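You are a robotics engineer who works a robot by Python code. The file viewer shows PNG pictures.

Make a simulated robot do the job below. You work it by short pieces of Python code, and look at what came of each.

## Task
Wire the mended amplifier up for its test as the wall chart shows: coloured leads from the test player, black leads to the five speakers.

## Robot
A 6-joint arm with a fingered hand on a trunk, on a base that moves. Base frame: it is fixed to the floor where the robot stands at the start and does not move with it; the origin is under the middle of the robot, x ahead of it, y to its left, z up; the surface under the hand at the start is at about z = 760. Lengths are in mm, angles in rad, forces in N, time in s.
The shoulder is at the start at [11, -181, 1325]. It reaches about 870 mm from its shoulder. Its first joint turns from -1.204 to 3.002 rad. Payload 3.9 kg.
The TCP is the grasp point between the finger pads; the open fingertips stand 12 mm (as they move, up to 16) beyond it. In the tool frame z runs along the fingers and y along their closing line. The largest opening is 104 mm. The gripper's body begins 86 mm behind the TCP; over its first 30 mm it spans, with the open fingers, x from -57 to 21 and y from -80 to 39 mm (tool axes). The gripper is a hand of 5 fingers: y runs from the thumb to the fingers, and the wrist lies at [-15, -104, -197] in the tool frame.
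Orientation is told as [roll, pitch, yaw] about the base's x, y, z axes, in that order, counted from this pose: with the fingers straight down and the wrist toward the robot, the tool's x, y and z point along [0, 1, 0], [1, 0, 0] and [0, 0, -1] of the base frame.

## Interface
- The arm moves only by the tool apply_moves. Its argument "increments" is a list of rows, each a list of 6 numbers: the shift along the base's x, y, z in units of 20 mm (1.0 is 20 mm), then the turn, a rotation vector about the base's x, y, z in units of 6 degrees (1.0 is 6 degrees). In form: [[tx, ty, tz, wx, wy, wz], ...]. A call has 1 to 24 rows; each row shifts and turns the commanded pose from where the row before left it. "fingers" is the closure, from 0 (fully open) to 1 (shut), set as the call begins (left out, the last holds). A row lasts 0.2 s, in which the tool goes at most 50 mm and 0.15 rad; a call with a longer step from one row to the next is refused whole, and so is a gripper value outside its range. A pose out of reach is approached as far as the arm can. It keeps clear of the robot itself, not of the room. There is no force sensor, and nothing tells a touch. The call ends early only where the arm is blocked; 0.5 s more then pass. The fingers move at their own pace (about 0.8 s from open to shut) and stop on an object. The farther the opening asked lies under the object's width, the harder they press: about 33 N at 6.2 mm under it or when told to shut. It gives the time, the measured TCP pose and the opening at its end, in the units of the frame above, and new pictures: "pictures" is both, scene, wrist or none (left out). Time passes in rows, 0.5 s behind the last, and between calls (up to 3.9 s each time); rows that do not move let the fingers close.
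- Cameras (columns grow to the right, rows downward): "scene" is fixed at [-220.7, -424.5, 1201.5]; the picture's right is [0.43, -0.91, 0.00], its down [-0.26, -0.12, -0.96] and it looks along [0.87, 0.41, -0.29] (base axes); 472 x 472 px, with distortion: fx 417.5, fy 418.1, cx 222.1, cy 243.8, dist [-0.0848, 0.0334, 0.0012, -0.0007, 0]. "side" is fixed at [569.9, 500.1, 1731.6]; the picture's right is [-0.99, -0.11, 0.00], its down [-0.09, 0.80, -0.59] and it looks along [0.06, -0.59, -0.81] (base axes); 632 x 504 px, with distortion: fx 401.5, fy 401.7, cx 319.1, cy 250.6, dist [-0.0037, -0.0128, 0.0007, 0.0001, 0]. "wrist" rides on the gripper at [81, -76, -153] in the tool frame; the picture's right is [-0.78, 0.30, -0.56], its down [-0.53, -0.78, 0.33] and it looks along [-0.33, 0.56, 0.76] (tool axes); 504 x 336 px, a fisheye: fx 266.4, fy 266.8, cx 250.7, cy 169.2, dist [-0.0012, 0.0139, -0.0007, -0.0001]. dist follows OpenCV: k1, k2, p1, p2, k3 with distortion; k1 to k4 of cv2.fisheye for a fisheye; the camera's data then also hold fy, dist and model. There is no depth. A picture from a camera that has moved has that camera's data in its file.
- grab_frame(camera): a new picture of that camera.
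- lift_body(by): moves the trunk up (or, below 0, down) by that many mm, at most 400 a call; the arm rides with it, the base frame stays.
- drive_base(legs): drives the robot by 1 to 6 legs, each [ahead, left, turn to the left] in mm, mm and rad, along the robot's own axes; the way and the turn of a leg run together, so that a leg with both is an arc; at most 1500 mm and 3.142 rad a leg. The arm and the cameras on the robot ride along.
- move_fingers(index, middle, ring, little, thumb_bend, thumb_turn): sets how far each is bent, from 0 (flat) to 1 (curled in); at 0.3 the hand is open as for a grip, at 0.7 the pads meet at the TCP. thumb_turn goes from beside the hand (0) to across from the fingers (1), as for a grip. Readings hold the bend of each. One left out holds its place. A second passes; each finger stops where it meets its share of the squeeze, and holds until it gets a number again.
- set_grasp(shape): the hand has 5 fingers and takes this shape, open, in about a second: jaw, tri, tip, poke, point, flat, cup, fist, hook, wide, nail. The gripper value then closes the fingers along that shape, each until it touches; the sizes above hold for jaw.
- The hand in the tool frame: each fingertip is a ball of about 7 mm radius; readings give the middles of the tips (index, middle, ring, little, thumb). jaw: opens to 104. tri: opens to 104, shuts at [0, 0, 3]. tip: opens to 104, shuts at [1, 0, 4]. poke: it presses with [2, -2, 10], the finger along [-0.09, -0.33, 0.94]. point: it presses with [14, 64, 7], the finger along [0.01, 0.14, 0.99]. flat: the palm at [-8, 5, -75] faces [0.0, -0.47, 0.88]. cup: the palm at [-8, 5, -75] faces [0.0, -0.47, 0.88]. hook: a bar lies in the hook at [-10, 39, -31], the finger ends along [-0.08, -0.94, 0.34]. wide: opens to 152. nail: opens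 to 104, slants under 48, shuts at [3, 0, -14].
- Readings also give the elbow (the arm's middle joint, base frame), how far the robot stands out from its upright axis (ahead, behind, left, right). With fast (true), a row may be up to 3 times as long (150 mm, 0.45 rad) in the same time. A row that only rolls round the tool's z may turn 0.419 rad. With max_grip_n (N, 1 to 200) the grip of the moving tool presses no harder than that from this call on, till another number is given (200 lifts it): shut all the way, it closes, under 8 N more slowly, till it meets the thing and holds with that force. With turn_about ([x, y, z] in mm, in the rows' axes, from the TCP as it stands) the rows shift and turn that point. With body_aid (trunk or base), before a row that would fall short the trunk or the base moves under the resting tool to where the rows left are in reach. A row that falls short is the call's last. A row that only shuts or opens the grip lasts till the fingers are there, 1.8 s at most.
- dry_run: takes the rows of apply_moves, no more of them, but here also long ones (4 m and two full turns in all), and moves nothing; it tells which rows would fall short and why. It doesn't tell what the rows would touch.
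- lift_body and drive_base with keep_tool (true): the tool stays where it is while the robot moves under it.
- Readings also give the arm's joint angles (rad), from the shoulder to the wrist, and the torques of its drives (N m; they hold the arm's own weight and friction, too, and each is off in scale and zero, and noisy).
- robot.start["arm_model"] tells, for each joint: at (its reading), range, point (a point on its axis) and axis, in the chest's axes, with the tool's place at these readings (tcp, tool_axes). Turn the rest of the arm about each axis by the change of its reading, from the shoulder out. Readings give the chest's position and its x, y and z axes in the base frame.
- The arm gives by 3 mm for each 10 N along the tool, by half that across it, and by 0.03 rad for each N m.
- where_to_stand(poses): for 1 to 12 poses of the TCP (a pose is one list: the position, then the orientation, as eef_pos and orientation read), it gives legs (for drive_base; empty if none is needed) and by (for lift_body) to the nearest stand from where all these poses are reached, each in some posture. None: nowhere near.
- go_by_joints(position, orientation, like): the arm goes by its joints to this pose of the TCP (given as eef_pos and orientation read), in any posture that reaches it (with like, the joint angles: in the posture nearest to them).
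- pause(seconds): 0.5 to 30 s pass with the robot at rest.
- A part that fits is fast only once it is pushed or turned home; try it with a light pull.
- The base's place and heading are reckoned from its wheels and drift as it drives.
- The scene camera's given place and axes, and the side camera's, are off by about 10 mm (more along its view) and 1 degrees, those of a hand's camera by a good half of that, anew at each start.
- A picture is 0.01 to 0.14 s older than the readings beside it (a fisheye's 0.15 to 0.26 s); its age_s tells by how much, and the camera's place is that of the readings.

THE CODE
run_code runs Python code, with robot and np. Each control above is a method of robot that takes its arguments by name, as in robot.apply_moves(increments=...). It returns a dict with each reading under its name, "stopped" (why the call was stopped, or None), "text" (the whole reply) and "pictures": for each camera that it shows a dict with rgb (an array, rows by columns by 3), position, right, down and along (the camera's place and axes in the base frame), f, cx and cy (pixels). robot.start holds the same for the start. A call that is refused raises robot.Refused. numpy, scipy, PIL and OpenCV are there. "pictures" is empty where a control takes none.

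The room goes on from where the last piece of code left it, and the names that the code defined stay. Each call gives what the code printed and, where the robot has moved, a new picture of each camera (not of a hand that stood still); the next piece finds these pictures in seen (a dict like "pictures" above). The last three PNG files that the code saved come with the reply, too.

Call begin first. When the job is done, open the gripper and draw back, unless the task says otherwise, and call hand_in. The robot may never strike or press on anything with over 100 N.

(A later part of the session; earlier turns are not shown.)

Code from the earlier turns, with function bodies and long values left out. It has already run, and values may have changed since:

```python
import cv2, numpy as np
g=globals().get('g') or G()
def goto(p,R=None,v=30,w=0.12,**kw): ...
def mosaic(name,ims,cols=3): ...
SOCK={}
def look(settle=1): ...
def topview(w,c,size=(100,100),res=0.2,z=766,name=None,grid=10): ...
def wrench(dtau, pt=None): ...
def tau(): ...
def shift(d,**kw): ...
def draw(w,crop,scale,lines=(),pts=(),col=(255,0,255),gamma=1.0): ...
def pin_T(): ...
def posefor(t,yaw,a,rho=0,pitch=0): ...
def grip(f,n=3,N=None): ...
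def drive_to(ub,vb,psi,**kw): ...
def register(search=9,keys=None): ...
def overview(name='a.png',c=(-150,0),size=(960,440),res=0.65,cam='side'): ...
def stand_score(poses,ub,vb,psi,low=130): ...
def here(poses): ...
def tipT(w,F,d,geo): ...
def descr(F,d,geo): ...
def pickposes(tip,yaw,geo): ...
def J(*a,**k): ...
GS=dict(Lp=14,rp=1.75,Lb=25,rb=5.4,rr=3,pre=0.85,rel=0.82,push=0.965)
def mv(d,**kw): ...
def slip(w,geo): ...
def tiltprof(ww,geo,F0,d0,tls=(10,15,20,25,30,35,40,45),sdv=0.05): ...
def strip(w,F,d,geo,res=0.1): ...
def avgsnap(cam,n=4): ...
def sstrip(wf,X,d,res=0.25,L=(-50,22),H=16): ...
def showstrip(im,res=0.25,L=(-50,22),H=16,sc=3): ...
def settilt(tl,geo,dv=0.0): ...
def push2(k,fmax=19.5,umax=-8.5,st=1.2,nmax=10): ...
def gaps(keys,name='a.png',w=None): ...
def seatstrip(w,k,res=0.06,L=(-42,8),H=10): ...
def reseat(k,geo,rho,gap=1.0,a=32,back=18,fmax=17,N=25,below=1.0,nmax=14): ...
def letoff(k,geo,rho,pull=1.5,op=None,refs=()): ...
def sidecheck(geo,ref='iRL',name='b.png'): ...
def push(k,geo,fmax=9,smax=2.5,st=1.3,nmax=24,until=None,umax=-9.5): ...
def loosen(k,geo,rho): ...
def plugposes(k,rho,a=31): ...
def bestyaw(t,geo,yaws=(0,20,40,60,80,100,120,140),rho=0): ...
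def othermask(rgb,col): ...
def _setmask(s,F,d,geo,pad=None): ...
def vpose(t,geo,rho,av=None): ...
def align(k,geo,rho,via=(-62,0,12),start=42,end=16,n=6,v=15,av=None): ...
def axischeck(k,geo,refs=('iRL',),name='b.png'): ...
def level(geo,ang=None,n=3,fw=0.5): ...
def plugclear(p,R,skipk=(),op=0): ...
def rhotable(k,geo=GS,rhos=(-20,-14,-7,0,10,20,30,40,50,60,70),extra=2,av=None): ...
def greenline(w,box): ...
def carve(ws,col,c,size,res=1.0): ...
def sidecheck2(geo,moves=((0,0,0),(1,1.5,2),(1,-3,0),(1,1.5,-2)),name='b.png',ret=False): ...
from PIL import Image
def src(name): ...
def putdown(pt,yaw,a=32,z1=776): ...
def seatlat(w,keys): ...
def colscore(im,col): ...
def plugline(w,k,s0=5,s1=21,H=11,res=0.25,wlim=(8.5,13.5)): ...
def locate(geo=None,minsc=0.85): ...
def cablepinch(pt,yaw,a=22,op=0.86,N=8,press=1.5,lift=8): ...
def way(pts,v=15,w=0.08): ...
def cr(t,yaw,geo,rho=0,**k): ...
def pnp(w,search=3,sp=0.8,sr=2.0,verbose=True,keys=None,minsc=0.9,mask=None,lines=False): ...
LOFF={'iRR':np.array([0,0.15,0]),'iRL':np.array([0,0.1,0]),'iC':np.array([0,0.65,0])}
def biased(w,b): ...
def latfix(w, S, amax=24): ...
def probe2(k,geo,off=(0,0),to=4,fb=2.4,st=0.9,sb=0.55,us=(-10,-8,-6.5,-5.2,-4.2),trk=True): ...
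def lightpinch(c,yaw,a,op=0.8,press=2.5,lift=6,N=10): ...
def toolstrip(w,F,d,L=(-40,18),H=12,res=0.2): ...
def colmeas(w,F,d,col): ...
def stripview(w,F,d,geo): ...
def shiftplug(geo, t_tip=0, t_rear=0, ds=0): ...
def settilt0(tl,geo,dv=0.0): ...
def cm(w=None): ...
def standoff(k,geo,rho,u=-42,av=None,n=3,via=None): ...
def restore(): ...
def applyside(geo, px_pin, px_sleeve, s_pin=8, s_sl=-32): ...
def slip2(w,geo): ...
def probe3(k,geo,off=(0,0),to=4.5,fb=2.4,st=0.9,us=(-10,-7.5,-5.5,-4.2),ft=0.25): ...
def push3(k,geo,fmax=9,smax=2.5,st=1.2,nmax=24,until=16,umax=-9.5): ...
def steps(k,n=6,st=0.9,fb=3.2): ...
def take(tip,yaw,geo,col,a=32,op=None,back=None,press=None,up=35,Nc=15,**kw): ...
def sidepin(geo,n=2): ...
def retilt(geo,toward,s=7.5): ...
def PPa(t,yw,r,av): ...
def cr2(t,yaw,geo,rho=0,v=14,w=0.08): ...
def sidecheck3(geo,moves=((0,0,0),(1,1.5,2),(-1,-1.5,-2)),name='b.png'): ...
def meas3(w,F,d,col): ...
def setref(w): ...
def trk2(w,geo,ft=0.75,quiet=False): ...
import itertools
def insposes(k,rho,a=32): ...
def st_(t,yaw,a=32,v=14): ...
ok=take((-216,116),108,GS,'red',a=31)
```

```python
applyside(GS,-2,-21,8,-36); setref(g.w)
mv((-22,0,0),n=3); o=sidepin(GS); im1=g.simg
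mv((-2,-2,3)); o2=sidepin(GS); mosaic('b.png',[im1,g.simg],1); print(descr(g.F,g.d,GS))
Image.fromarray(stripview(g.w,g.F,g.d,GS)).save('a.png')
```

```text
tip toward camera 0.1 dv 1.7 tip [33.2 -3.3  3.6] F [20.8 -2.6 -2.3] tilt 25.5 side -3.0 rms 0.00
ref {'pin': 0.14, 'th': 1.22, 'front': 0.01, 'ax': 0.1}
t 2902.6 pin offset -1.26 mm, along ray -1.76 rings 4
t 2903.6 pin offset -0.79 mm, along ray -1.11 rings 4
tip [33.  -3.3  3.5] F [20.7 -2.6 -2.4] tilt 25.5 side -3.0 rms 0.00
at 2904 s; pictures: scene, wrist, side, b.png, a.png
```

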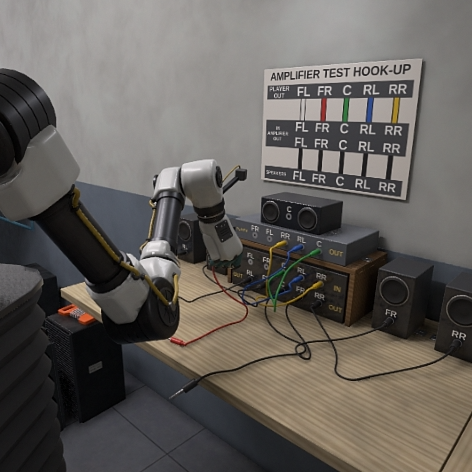

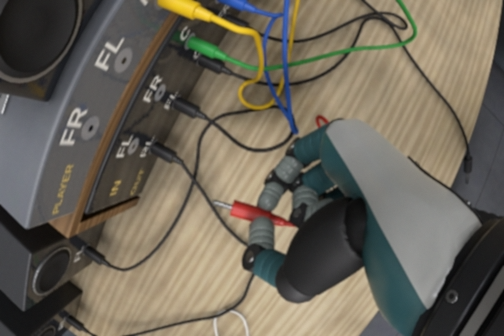

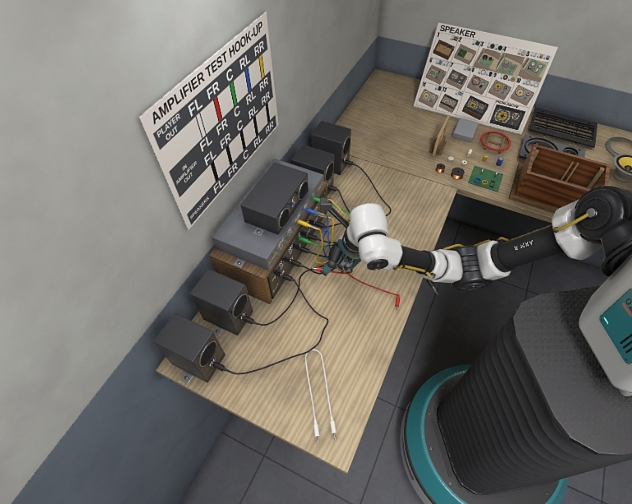

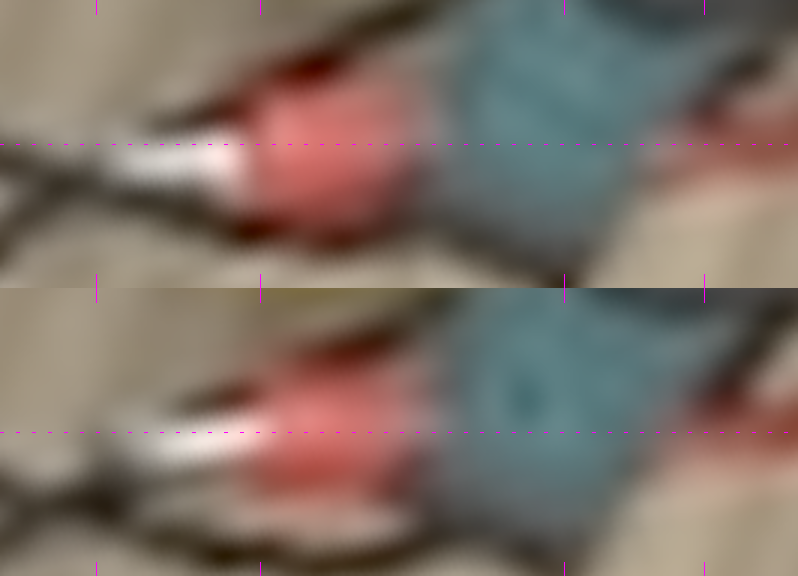

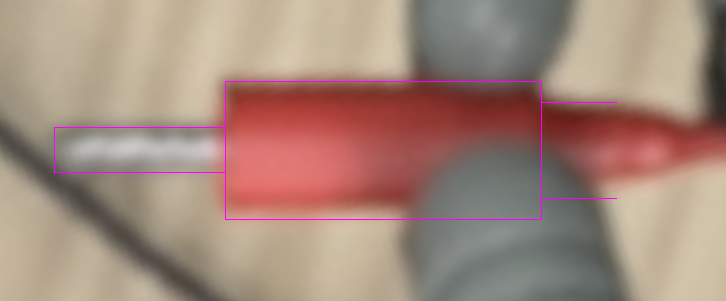

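```python
applyside(GS,-8,-2,8,-36); shiftplug(GS,0.15,0.6,0); setref(g.w); print(descr(g.F,g.d,GS))
k='iFR'; rhotable(k,GS,rhos=(-20,-14,-10,-6,0)); rhotable(k,GS,rhos=(-20,-14,-10,-6,0),av=30)
g.cims=[]; cr2((-75,85,860),4,GS,rho=5)
```

```text
tip toward camera -1.0 dv 0.5 tip [32.6 -2.9  4.4] F [20.3 -2.3 -1.7] tilt 26.4 side -2.6 rms 0.00
ref {'pin': -0.09, 'th': 0.7, 'front': None, 'ax': 0.1}
tip [32.7 -2.8  4.2] F [20.4 -2.1 -1.9] tilt 26.4 side -3.2 rms 0.00
iFR -20:0.04/pla18/iC15 -14:0.10/amp19/iC11 -10:0.14/amp19/iC9 -6:0.18/amp19/iC6 0:0.23/amp19/iC3
iFR -20:0.07/pla20/iC13 -14:0.13/amp22/iC9 -10:0.17/amp22/iC7 -6:0.20/amp22/iC5 0:0.25/amp22/iC2
  trk pinch 0.48 pin 0.64 front None rot 0.3 tip [33.2 -2.3  4. ] F [20.9 -1.5 -1.9] tilt 25.8 side -3.1 rms 0.00 open 6.1
at 2906 s; pictures: scene, wrist, side
```

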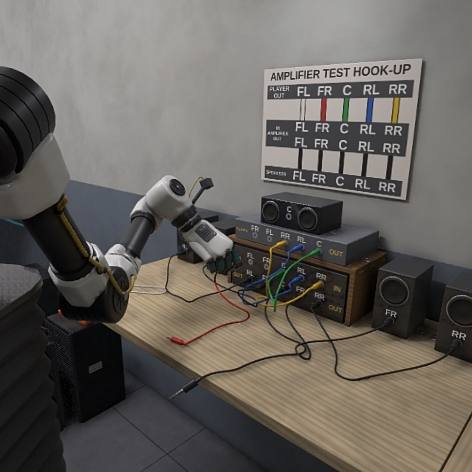

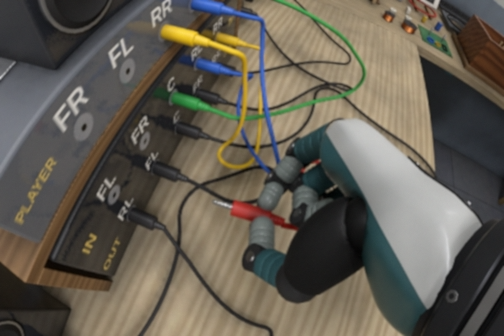

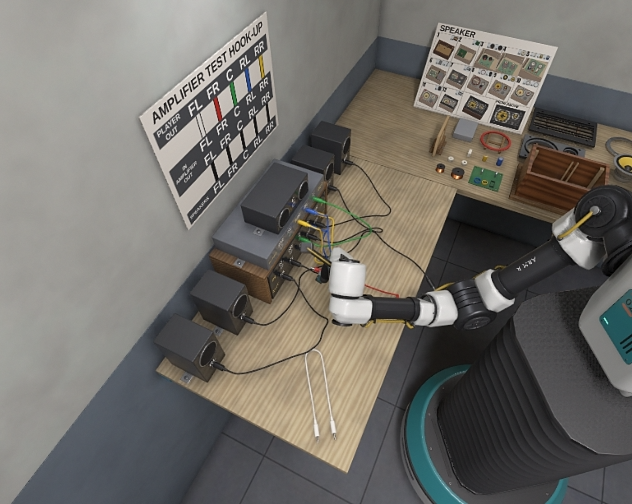

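```python
rho=-9
J(*vpose(SOCK[k]+[-34,42,8],GS,rho),v=12,w=0.07); trk2(look(0),GS)
t0=tau(); goto(*vpose(SOCK[k]+[-32,15,3],GS,rho),v=8); trk2(look(0),GS); print(wrench(tau()-t0).round(1))
standoff(k,GS,rho,u=-30,n=2)
```

```text
trk pinch 0.74 pin 0.87 front None rot 0.3 tip [33.1 -2.   4.1] F [20.8 -1.2 -1.9] tilt 25.9 side -3.1 rms 0.00 open 6.1
  trk pinch 0.72 pin 0.81 front None rot 0.2 tip [32.9 -2.   4. ] F [20.6 -1.3 -2. ] tilt 26.0 side -3.2 rms 0.00 open 6.1
[-1.4  1.1  0.7]
  trk pinch 0.78 pin 0.79 front None rot 0.0 tip [32.8 -2.   4.2] F [20.6 -1.2 -1.8] tilt 26.3 side -3.2 rms 0.00 open 6.1
  rings 3 bias [-1.8  0.5 -0.7] rel [-30.6  -1.2  -0.1] lat (array([ 0.  ,  0.49, -0.33]), ['iRL', 'iC'])
  trk pinch 0.73 pin 0.80 front None rot 0.1 tip [32.9 -2.   4.2] F [20.7 -1.3 -1.9] tilt 26.1 side -3.2 rms 0.00 open 6.1
  rings 3 bias [-0.3  0.4  1.2] rel [-28.5  -1.    0.4] lat (array([-0.  ,  0.64, -0.43]), ['iRL', 'iC'])
bias [-1.04  0.43  0.25]
at 2911 s; pictures: scene, wrist, side, a.png
```

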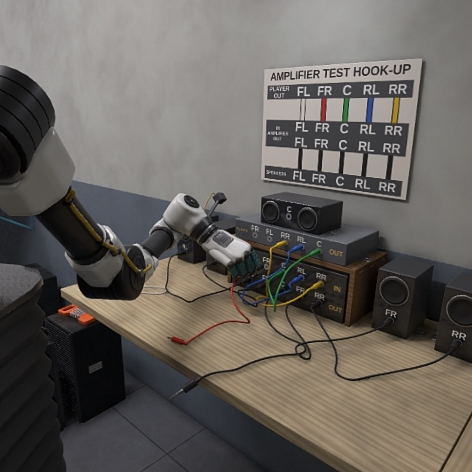

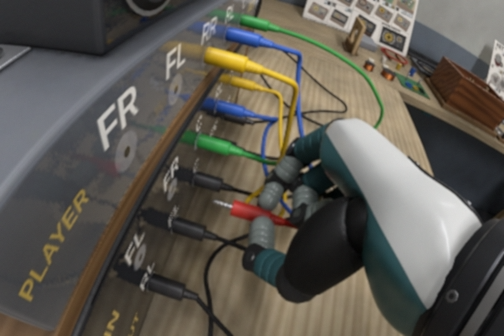

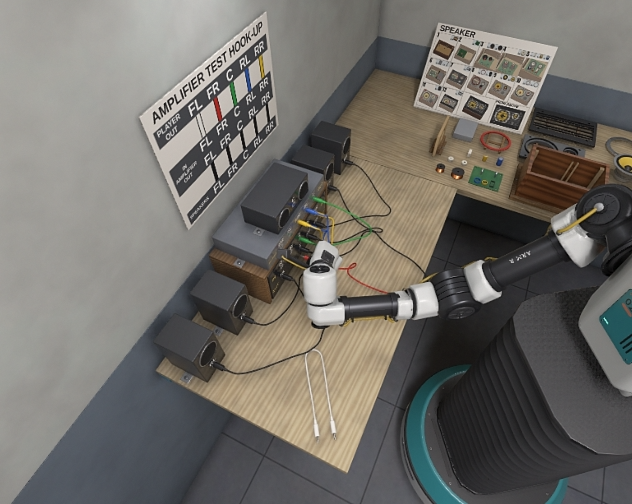

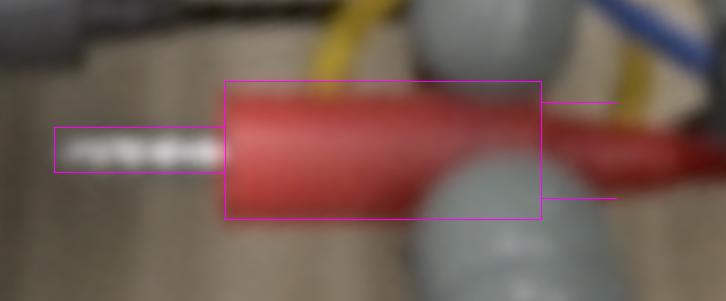

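```python
shiftplug(GS,-0.15,-0.5,0); setref(g.w); g.bias[2]=-0.2
mv((13,0,0),n=3); res=probe3(k,GS,to=5.5,ft=0.75,fb=2.2)
```

```text
ref {'pin': 0.12, 'th': 1.15, 'front': -0.28, 'ax': 0.4}
[2 t2.0 [-15.4   0.1   2.6]] [2 t4.7 [-10.2  -1.4   1.2]] [2 t4.7 [-6.8  0.5  0.4]] [2 t2.4 [-5.  -1.  -3.5]] [2 t2.5 [-4.3  0.4  0.2]] est [-4.2  0.1  0.1] tip [34.5 -1.6  2. ] F [21.8 -1.1 -3. ] tilt 21.7 side -2.0 rms 0.00
-2.5:-0.2|0.0,0.1 -1.6:-0.4|0.1,0.1 -0.7:0.0|0.1,0.1 0.2:-0.2|0.1,0.1 1.1:-0.1|0.5,-0.2 2.0:1.0|0.3,-0.3 2.9:2.3|0.5,-0.7 blocked open 6.2 mean vz [-0.2  0.6]
at 2920 s; pictures: scene, wrist, side, b.png
```

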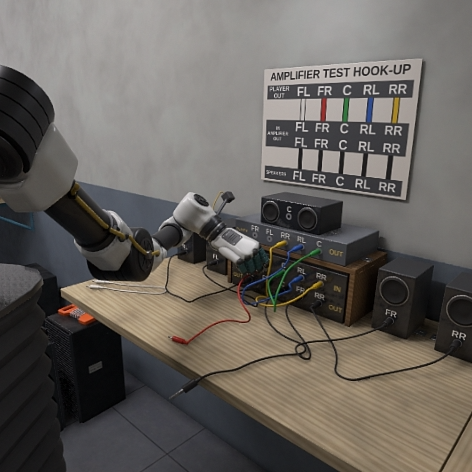

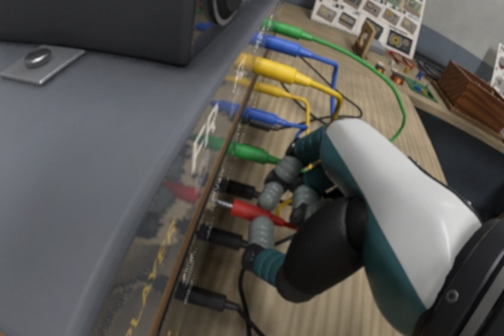

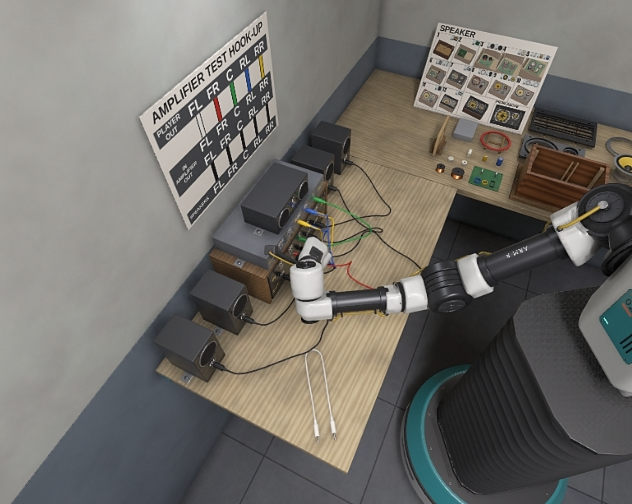

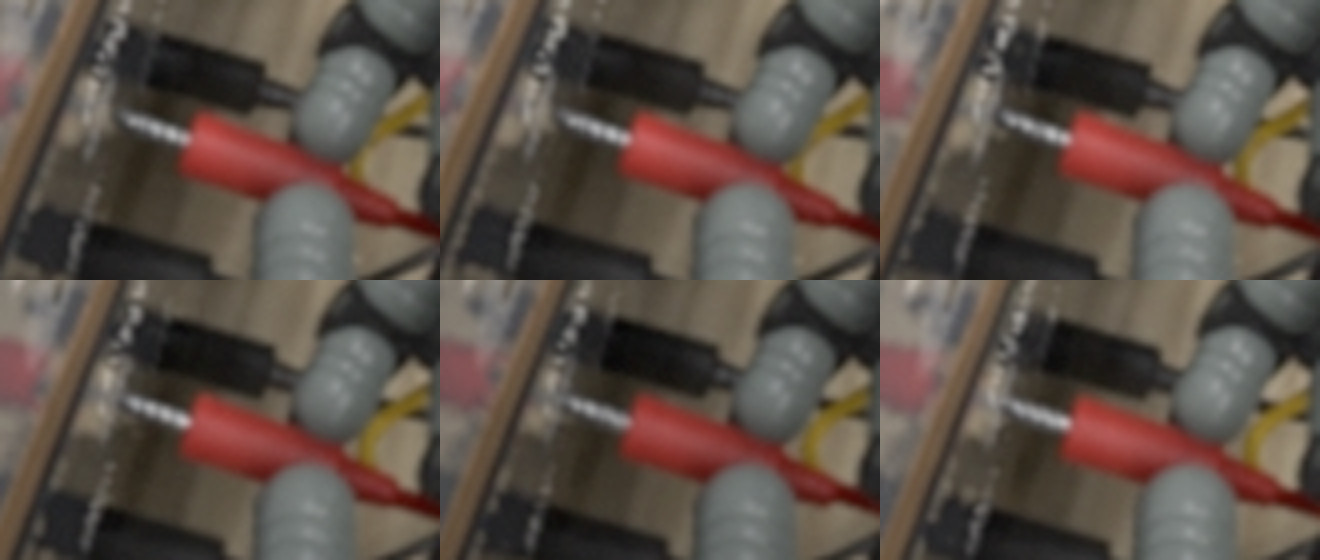

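```python
print(src('slip2'))
ims=[]
for it in range(3):
    mv((0.9,0,0)); Fz=wrench(tau()-g.t0); w=look(0); sl,sa=slip2(w,GS); print(g.est[0].round(1),Fz.round(1),round(sl-g.s0,1),round(sa,1)); ims.append(draw(w,(195,175,305,240),6,gamma=0.8))
    if -Fz[0]>4.5 or sl-g.s0>1.6: break
mosaic('b.png',ims,2)
```

```text
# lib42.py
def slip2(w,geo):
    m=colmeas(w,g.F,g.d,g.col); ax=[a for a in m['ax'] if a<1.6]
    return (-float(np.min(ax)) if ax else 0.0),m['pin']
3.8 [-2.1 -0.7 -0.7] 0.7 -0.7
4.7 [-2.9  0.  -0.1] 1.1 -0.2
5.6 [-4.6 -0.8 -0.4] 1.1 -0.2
at 2922 s; pictures: scene, wrist, side, b.png
```

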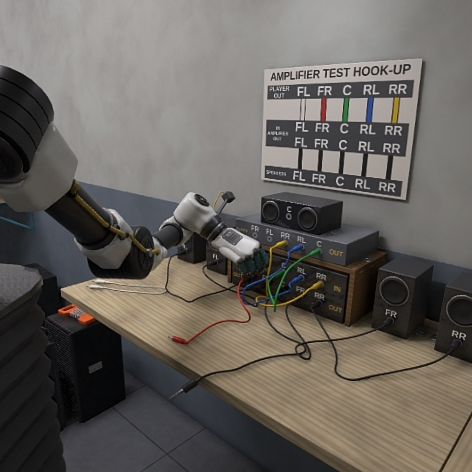

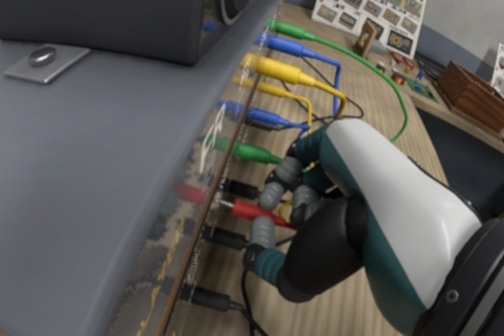

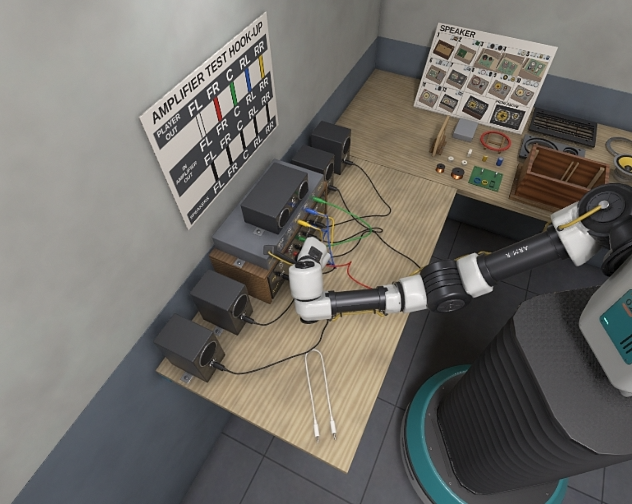

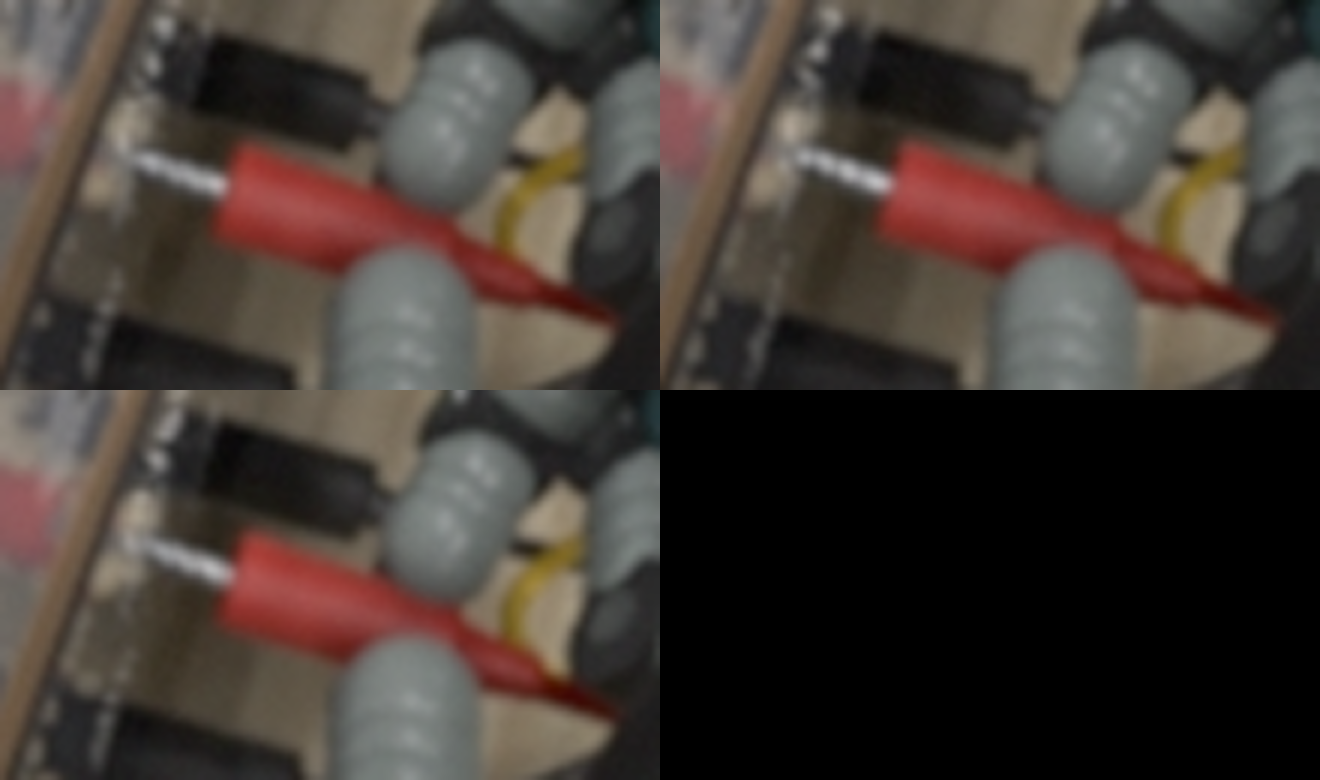

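```python
print(src('seatstrip'))
w=biased(look(0),g.bias); print((tipT(w,g.F,g.d,GS)-SOCK[k]).round(1), latfix(w,SOCK[k]))
mosaic('a.png',[seatstrip(w,x) for x in (k,'iC','iRL')],1)
```

```text
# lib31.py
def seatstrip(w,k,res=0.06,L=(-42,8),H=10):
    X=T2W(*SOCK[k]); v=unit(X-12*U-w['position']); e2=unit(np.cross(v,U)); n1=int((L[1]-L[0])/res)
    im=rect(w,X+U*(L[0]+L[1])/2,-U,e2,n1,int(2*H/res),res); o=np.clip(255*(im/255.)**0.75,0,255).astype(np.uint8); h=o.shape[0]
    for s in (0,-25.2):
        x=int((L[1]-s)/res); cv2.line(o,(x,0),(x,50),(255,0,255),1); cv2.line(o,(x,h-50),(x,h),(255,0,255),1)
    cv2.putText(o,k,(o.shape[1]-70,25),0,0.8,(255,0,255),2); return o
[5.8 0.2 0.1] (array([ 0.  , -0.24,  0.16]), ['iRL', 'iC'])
at 2922 s; pictures: a.png
```

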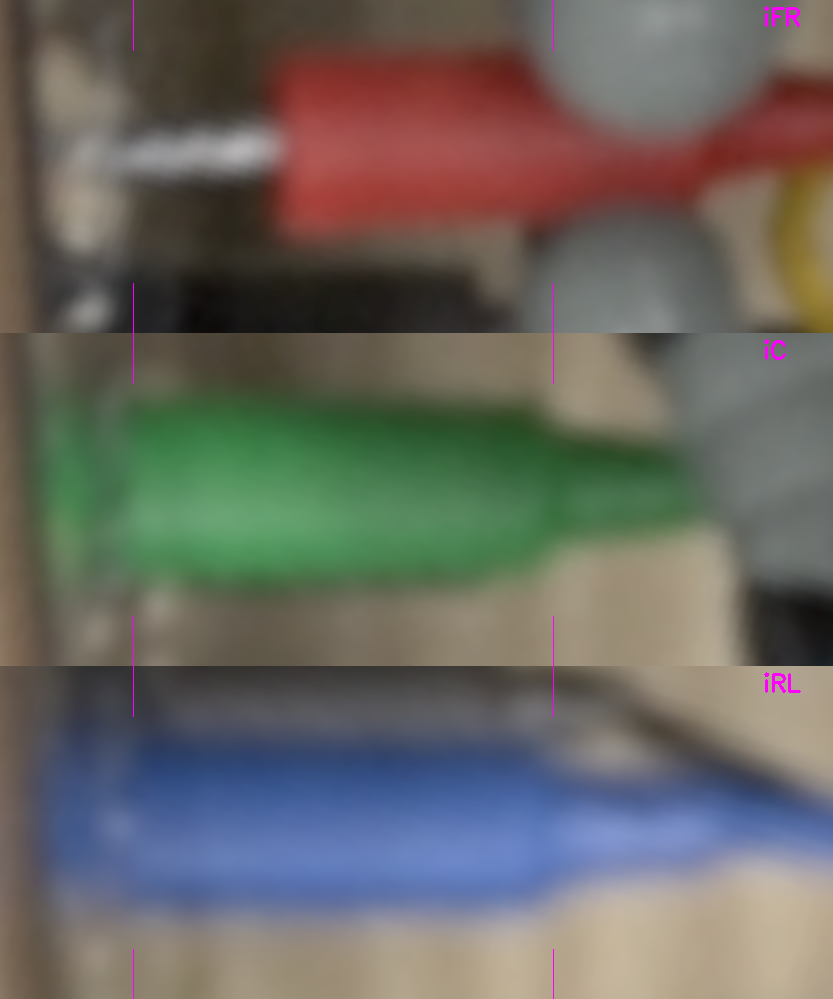

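```python
mv((0,-0.4,1.5)); dep,Fz=push3(k,GS,fmax=7.5,smax=3.5,until=9.5)
w=biased(look(0),g.bias); mosaic('a.png',[seatstrip(w,x) for x in (k,'iC')],1)
```

```text
6.8:3.3|1.3 5.8:4.3|1.3 6.6:5.1|1.3 7.5:6.6|1.5 8.5:8.8|1.9
F [-8.8  0.5  0.4] dep [ 8.5 -1.4  2.5] pinch [-25.4  -0.3   3.2] clear (30.0, 'player', 20) open 5.4
at 2925 s; pictures: scene, wrist, side, b.png, a.png
```

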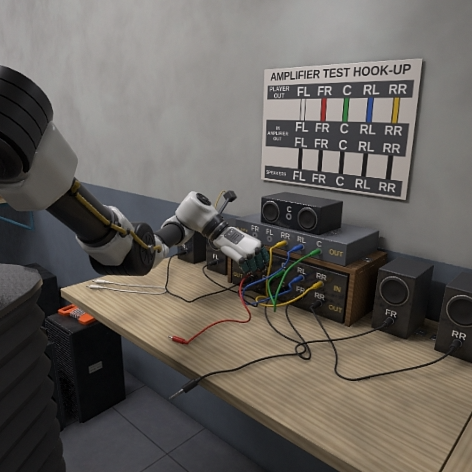

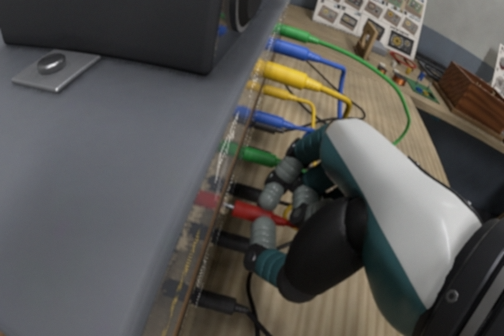

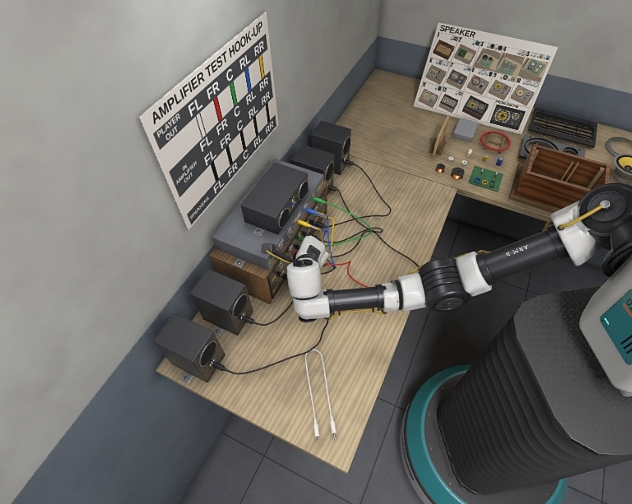

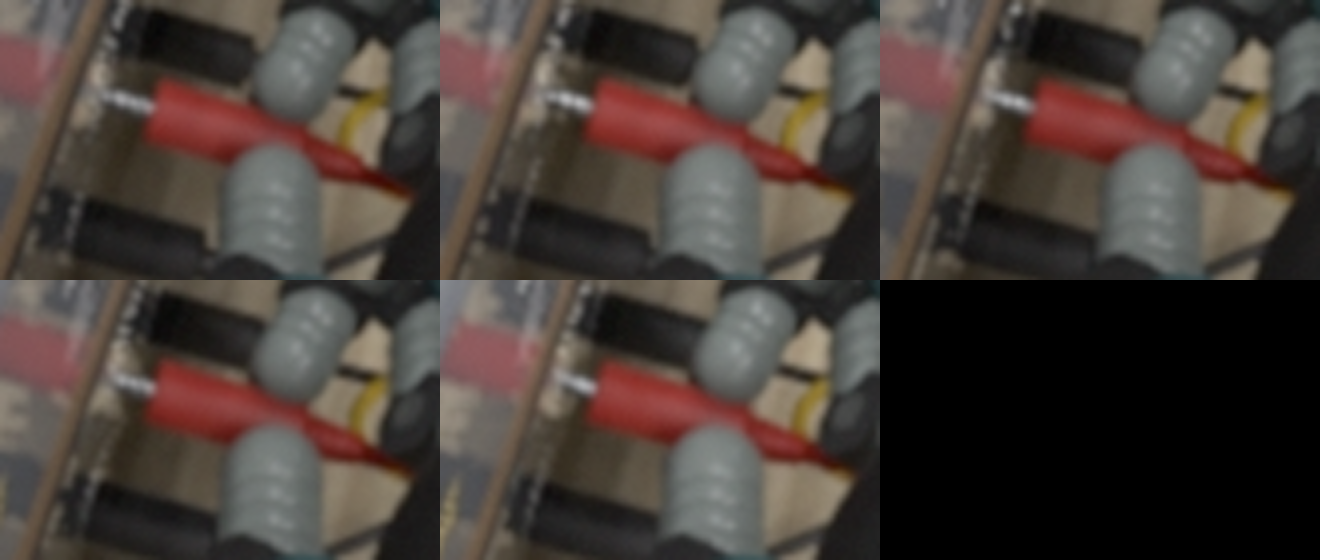

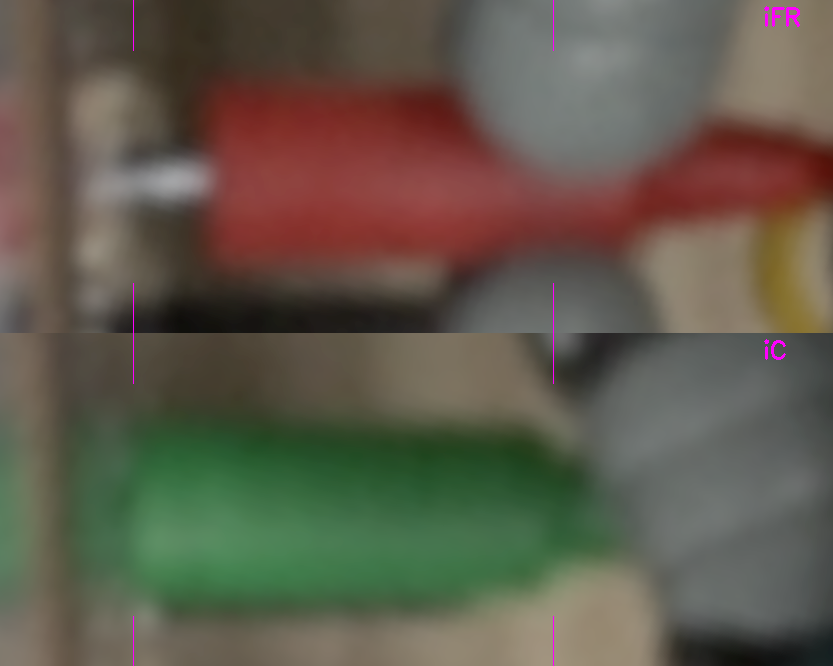

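```python
grip(1,3,21); dep,Fz=push3(k,GS,fmax=17.5,smax=8,until=18,umax=-10.5)
w=biased(look(0),g.bias); mosaic('a.png',[seatstrip(w,x) for x in (k,'iC')],1)
```

```text
8.5:10.2|2.1 7.6:10.5|2.5 8.5:11.3|3.9 9.5:8.3|4.3 8.8:10.0|4.5 10.6:9.5|4.5 11.2:11.7|4.5 11.8:12.5|4.9 12.1:15.1|4.9 11.6:16.3|5.5 9.8:16.7|8.7
F [-16.7   0.4   0.7] dep [ 9.8 -1.   1.6] pinch [-17.3   0.2   2.4] clear (28.4, 'player', 20) open 6.3
at 2931 s; pictures: scene, wrist, side, b.png, a.png
```

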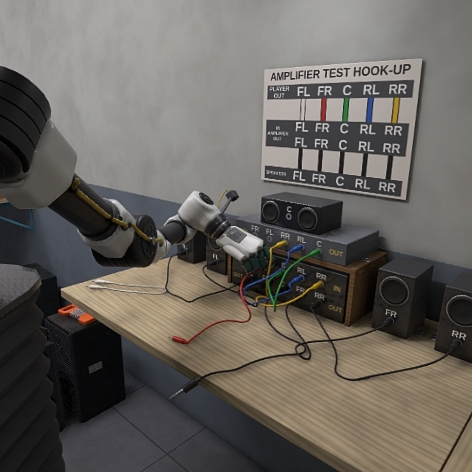

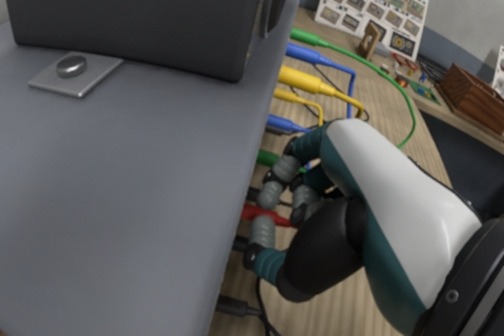

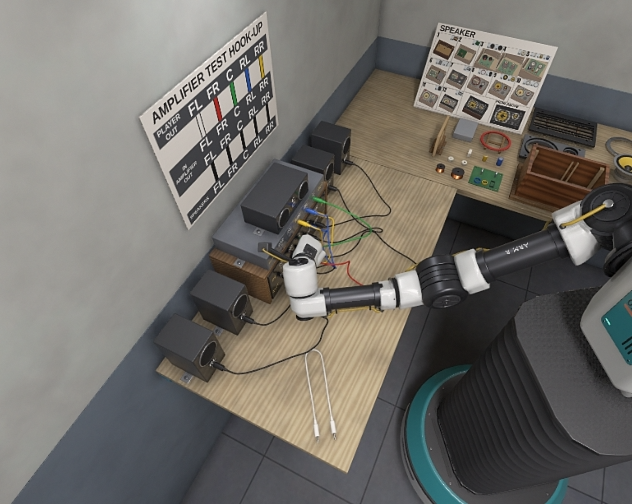

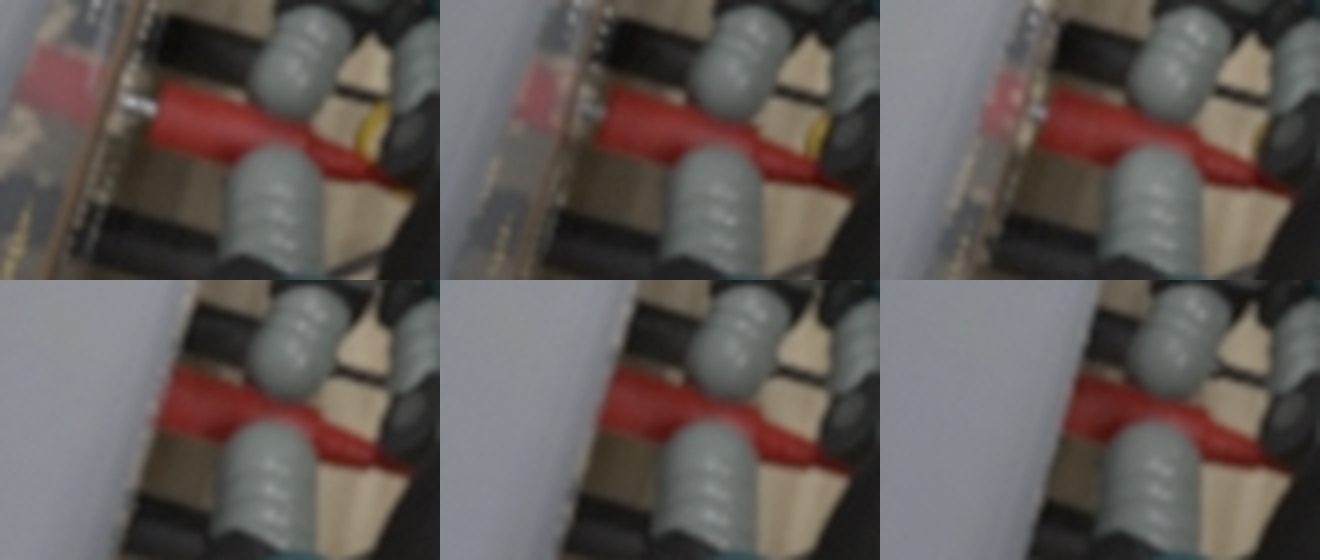

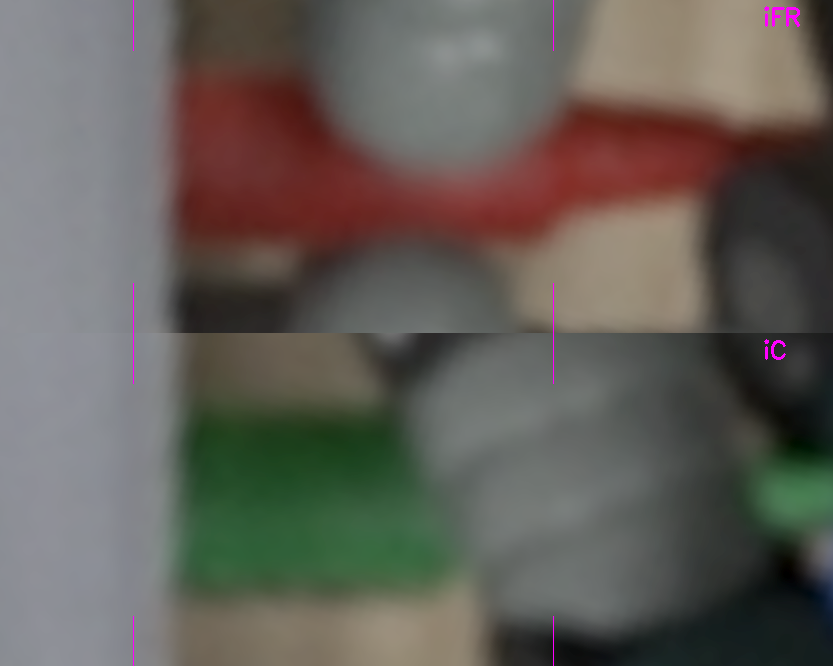

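```python
gp=letoff(k,GS,rho,pull=0.5,refs=('iC','iRL'))
```

```text
pull ['-1.7', '-0.3', '1.1'] final gap [0.2 0.4 0.1] rings 1 cost 1.35
at 2939 s; pictures: scene, wrist, side, a.png
```

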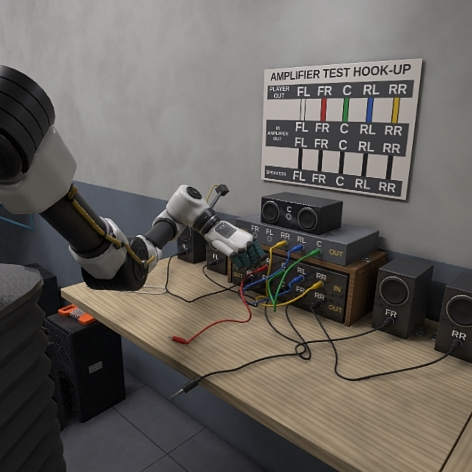

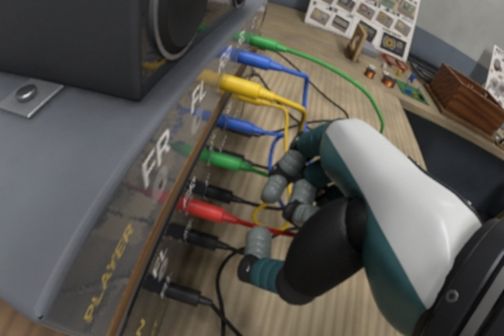

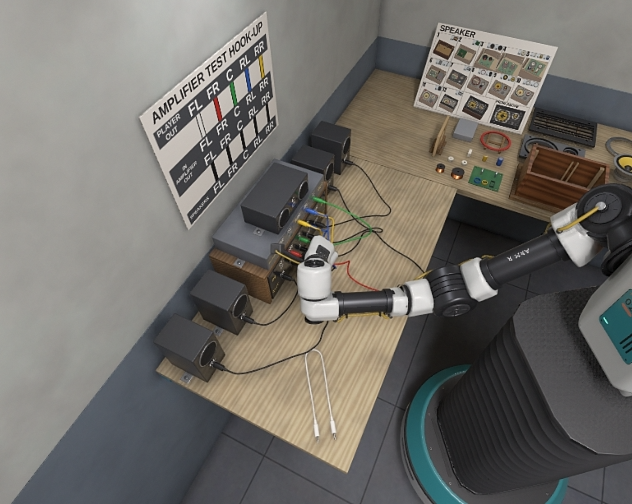

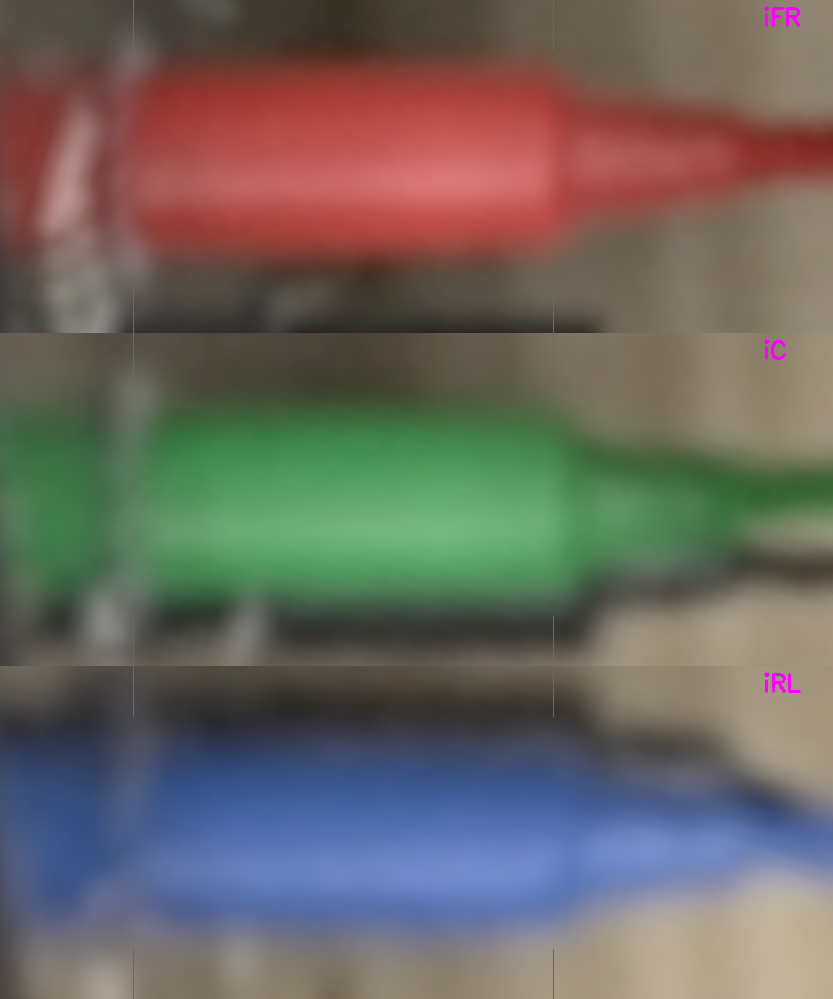

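```python
LOFF['iFR']=np.array([0,0.2,0.])
shift((-12,25,22),n=3); shift((-40,40,30),n=4)
J(*posefor((-190,170,910),45,32,0))
w=look(1); overview('a.png',c=(-180,130),size=(700,440),res=0.55)
pw1=pickposes((-268,438),123,GS); pcw=[posefor((-232,315,800),123,20),posefor((-232,315,768),123,20),posefor((-285,160,775),90,20)]
res=[]
for st in itertools.product((-750,-790,-830),(200,260,320,380),(15,25,35)):
    print(st,'%.2f %.2f %.2f %.2f'%(stand_score(pw1,*st),stand_score(pcw[:2],*st),stand_score(pcw[2:],*st),stand_score(insposes('iFL',-9),*st)),end=' | ')
```

```text
jgoto: no good posture (array([ 0.3 , -0.28,  1.95, -0.79, -1.47,  1.34]), -0.1470649441862896)
Traceback (most recent call last):
  File "code361", line 3, in <module>
    J(*posefor((-190,170,910),45,32,0))
    ~^^^^^^^^^^^^^^^^^^^^^^^^^^^^^^^^^^
RuntimeError: jgoto failed
at 2941 s; pictures: scene, wrist, side
```

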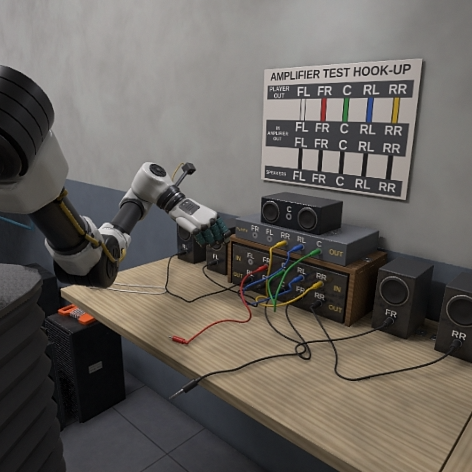

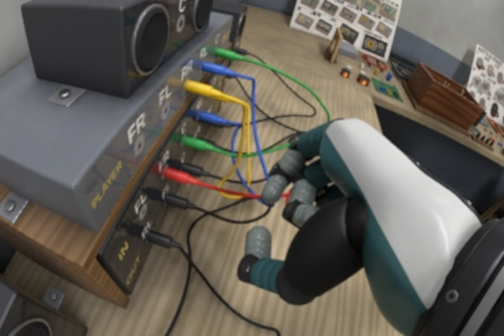

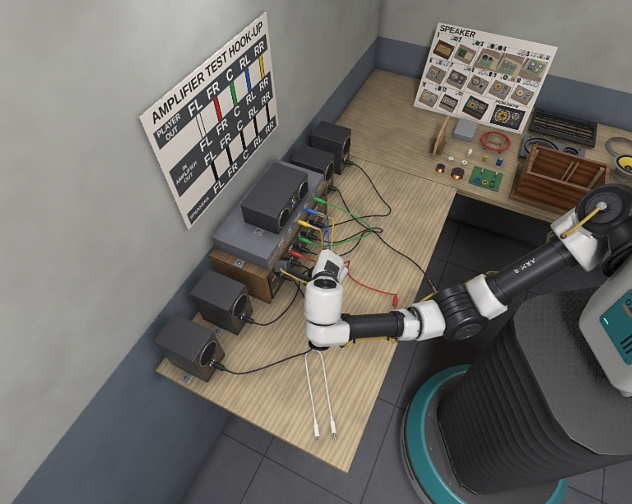

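```python
print(pin_T().round(0))
pw1=pickposes((-268,438),123,GS); pcw=[posefor((-232,315,800),123,20),posefor((-232,315,768),123,20),posefor((-285,160,775),90,20)]
for st in itertools.product((-750,-790,-830),(200,260,320,380),(15,25,35)):
    print(st,'%.2f %.2f %.2f %.2f'%(stand_score(pw1,*st),stand_score(pcw[:2],*st),stand_score(pcw[2:],*st),stand_score(insposes('iFL',-9),*st)),end=' | ')
    if st[2]==35: print()
```

```text
[-104.  119.  914.]
(-750, 200, 15) -9.00 -0.16 -0.19 0.01 | (-750, 200, 25) -0.12 -0.00 0.01 0.17 | (-750, 200, 35) 0.01 0.17 0.22 0.29 | 
(-750, 260, 15) -0.17 -0.02 0.08 0.11 | (-750, 260, 25) -0.03 0.13 0.28 0.24 | (-750, 260, 35) 0.13 0.35 0.27 0.29 | 
(-750, 320, 15) -0.05 0.13 0.34 0.16 | (-750, 320, 25) 0.09 0.32 0.31 0.28 | (-750, 320, 35) 0.29 0.39 -9.00 0.30 | 
(-750, 380, 15) 0.08 0.29 0.38 0.19 | (-750, 380, 25) 0.27 0.47 -9.00 0.30 | (-750, 380, 35) 0.29 0.29 -9.00 0.34 | 
(-790, 200, 15) -0.16 -0.04 -0.09 -9.00 | (-790, 200, 25) 0.00 0.12 0.13 -0.03 | (-790, 200, 35) 0.15 0.27 0.34 0.15 | 
(-790, 260, 15) -0.05 0.08 0.13 -9.00 | (-790, 260, 25) 0.10 0.25 0.36 0.08 | (-790, 260, 35) 0.24 0.42 0.35 0.21 | 
(-790, 320, 15) 0.06 0.22 0.39 -0.07 | (-790, 320, 25) 0.21 0.37 0.40 0.13 | (-790, 320, 35) 0.38 0.52 -9.00 0.25 | 
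(-790, 380, 15) 0.19 0.38 0.49 -0.02 | (-790, 380, 25) 0.33 0.55 0.09 0.15 | (-790, 380, 35) 0.42 0.47 -9.00 0.27 | 
(-830, 200, 15) -0.07 0.04 -0.00 -9.00 | (-830, 200, 25) 0.10 0.22 0.20 -0.16 | (-830, 200, 35) 0.26 0.39 0.43 -0.12 | 
(-830, 260, 15) 0.03 0.16 0.19 -9.00 | (-830, 260, 25) 0.20 0.34 0.44 -9.00 | (-830, 260, 35) 0.36 0.49 0.44 0.02 | 
(-830, 320, 15) 0.14 0.29 0.40 -9.00 | (-830, 320, 25) 0.31 0.47 0.51 -9.00 | (-830, 320, 35) 0.45 0.64 -9.00 0.07 | 
(-830, 380, 15) 0.27 0.43 0.61 -0.16 | (-830, 380, 25) 0.43 0.59 0.31 -0.18 | (-830, 380, 35) 0.56 0.61 -9.00 0.09 |
at 2941 s; pictures: none, as the robot has not moved
```

```python
shift((-25,25,0),n=2)
st=(-772,288,32); print('%.2f %.2f %.2f %.2f %.2f'%(stand_score(pw1,*st),stand_score(pcw[:2],*st),stand_score(pcw[2:],*st),stand_score(insposes('iFL',-9),*st),stand_score([(g.p,g.R)],*st)))
drive_to(*st,keep_tool=True); print(pin_T().round(0), g.r['stopped'])
look(2); register()
print(here([posefor((-200,260,870),90,25),posefor((-225,290,850),123,20)]))
```

```text
0.19 0.41 0.34 0.27 0.05
base [-769.2  290.7   31.9]
[-127.  141.  913.] None
pnp ['iFL', 'pFR', 'pFL', 'sC'] {} rms 0.07 max 0.17 d(uvz) [-2.53  4.06  1.39] rot [2.6 2.4 0. ] sd [0.2  0.28 0.32]
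pnp ['iFL', 'pFR', 'sC'] {} rms 0.01 max 0.01 d(uvz) [-0.03  0.07  1.29] rot [1.9 0.4 0.6] sd [0.17 0.25 0.29]
frame -19.181012635746086 [ 712.82 -167.19    0.13] base [-771.8  294.5   31.9]
[0.33, 0.41]
at 2949 s; pictures: scene, wrist, side
```

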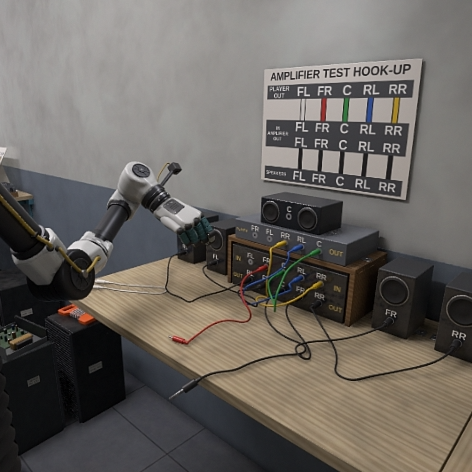

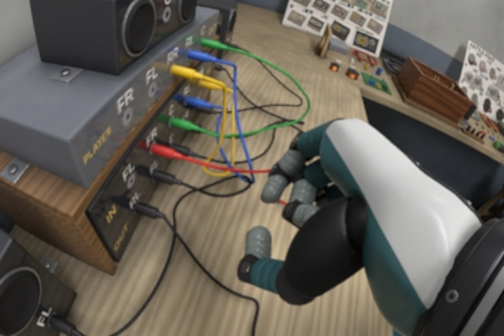

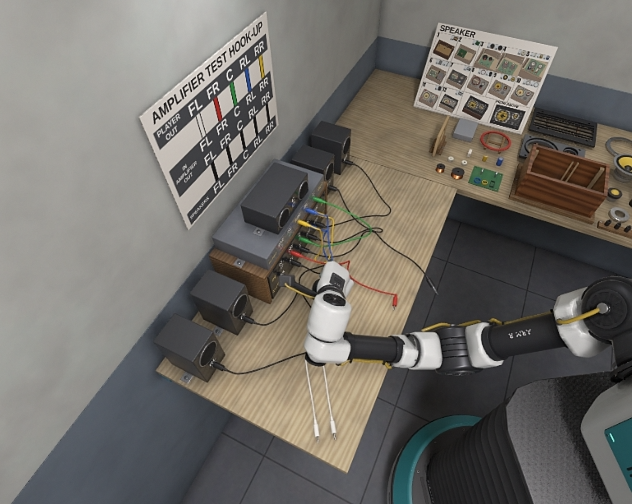

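```python
J(*posefor((-215,205,860),105,22)); w=look(1)
topview(w,(-220,320),(280,220),0.25,z=763,name='a.png',grid=20)
```

```text
jgoto: no good posture None
Traceback (most recent call last):
  File "code364", line 1, in <module>
    J(*posefor((-215,205,860),105,22)); w=look(1)
    ~^^^^^^^^^^^^^^^^^^^^^^^^^^^^^^^^^
RuntimeError: jgoto failed
at 2949 s; pictures: none, as the robot has not moved
```

```python
J(*posefor((-195,255,870),90,25)); w=look(1)
topview(w,(-220,320),(280,220),0.25,z=763,name='a.png',grid=20)
```

```text
at 2953 s; pictures: scene, wrist, side, a.png
```

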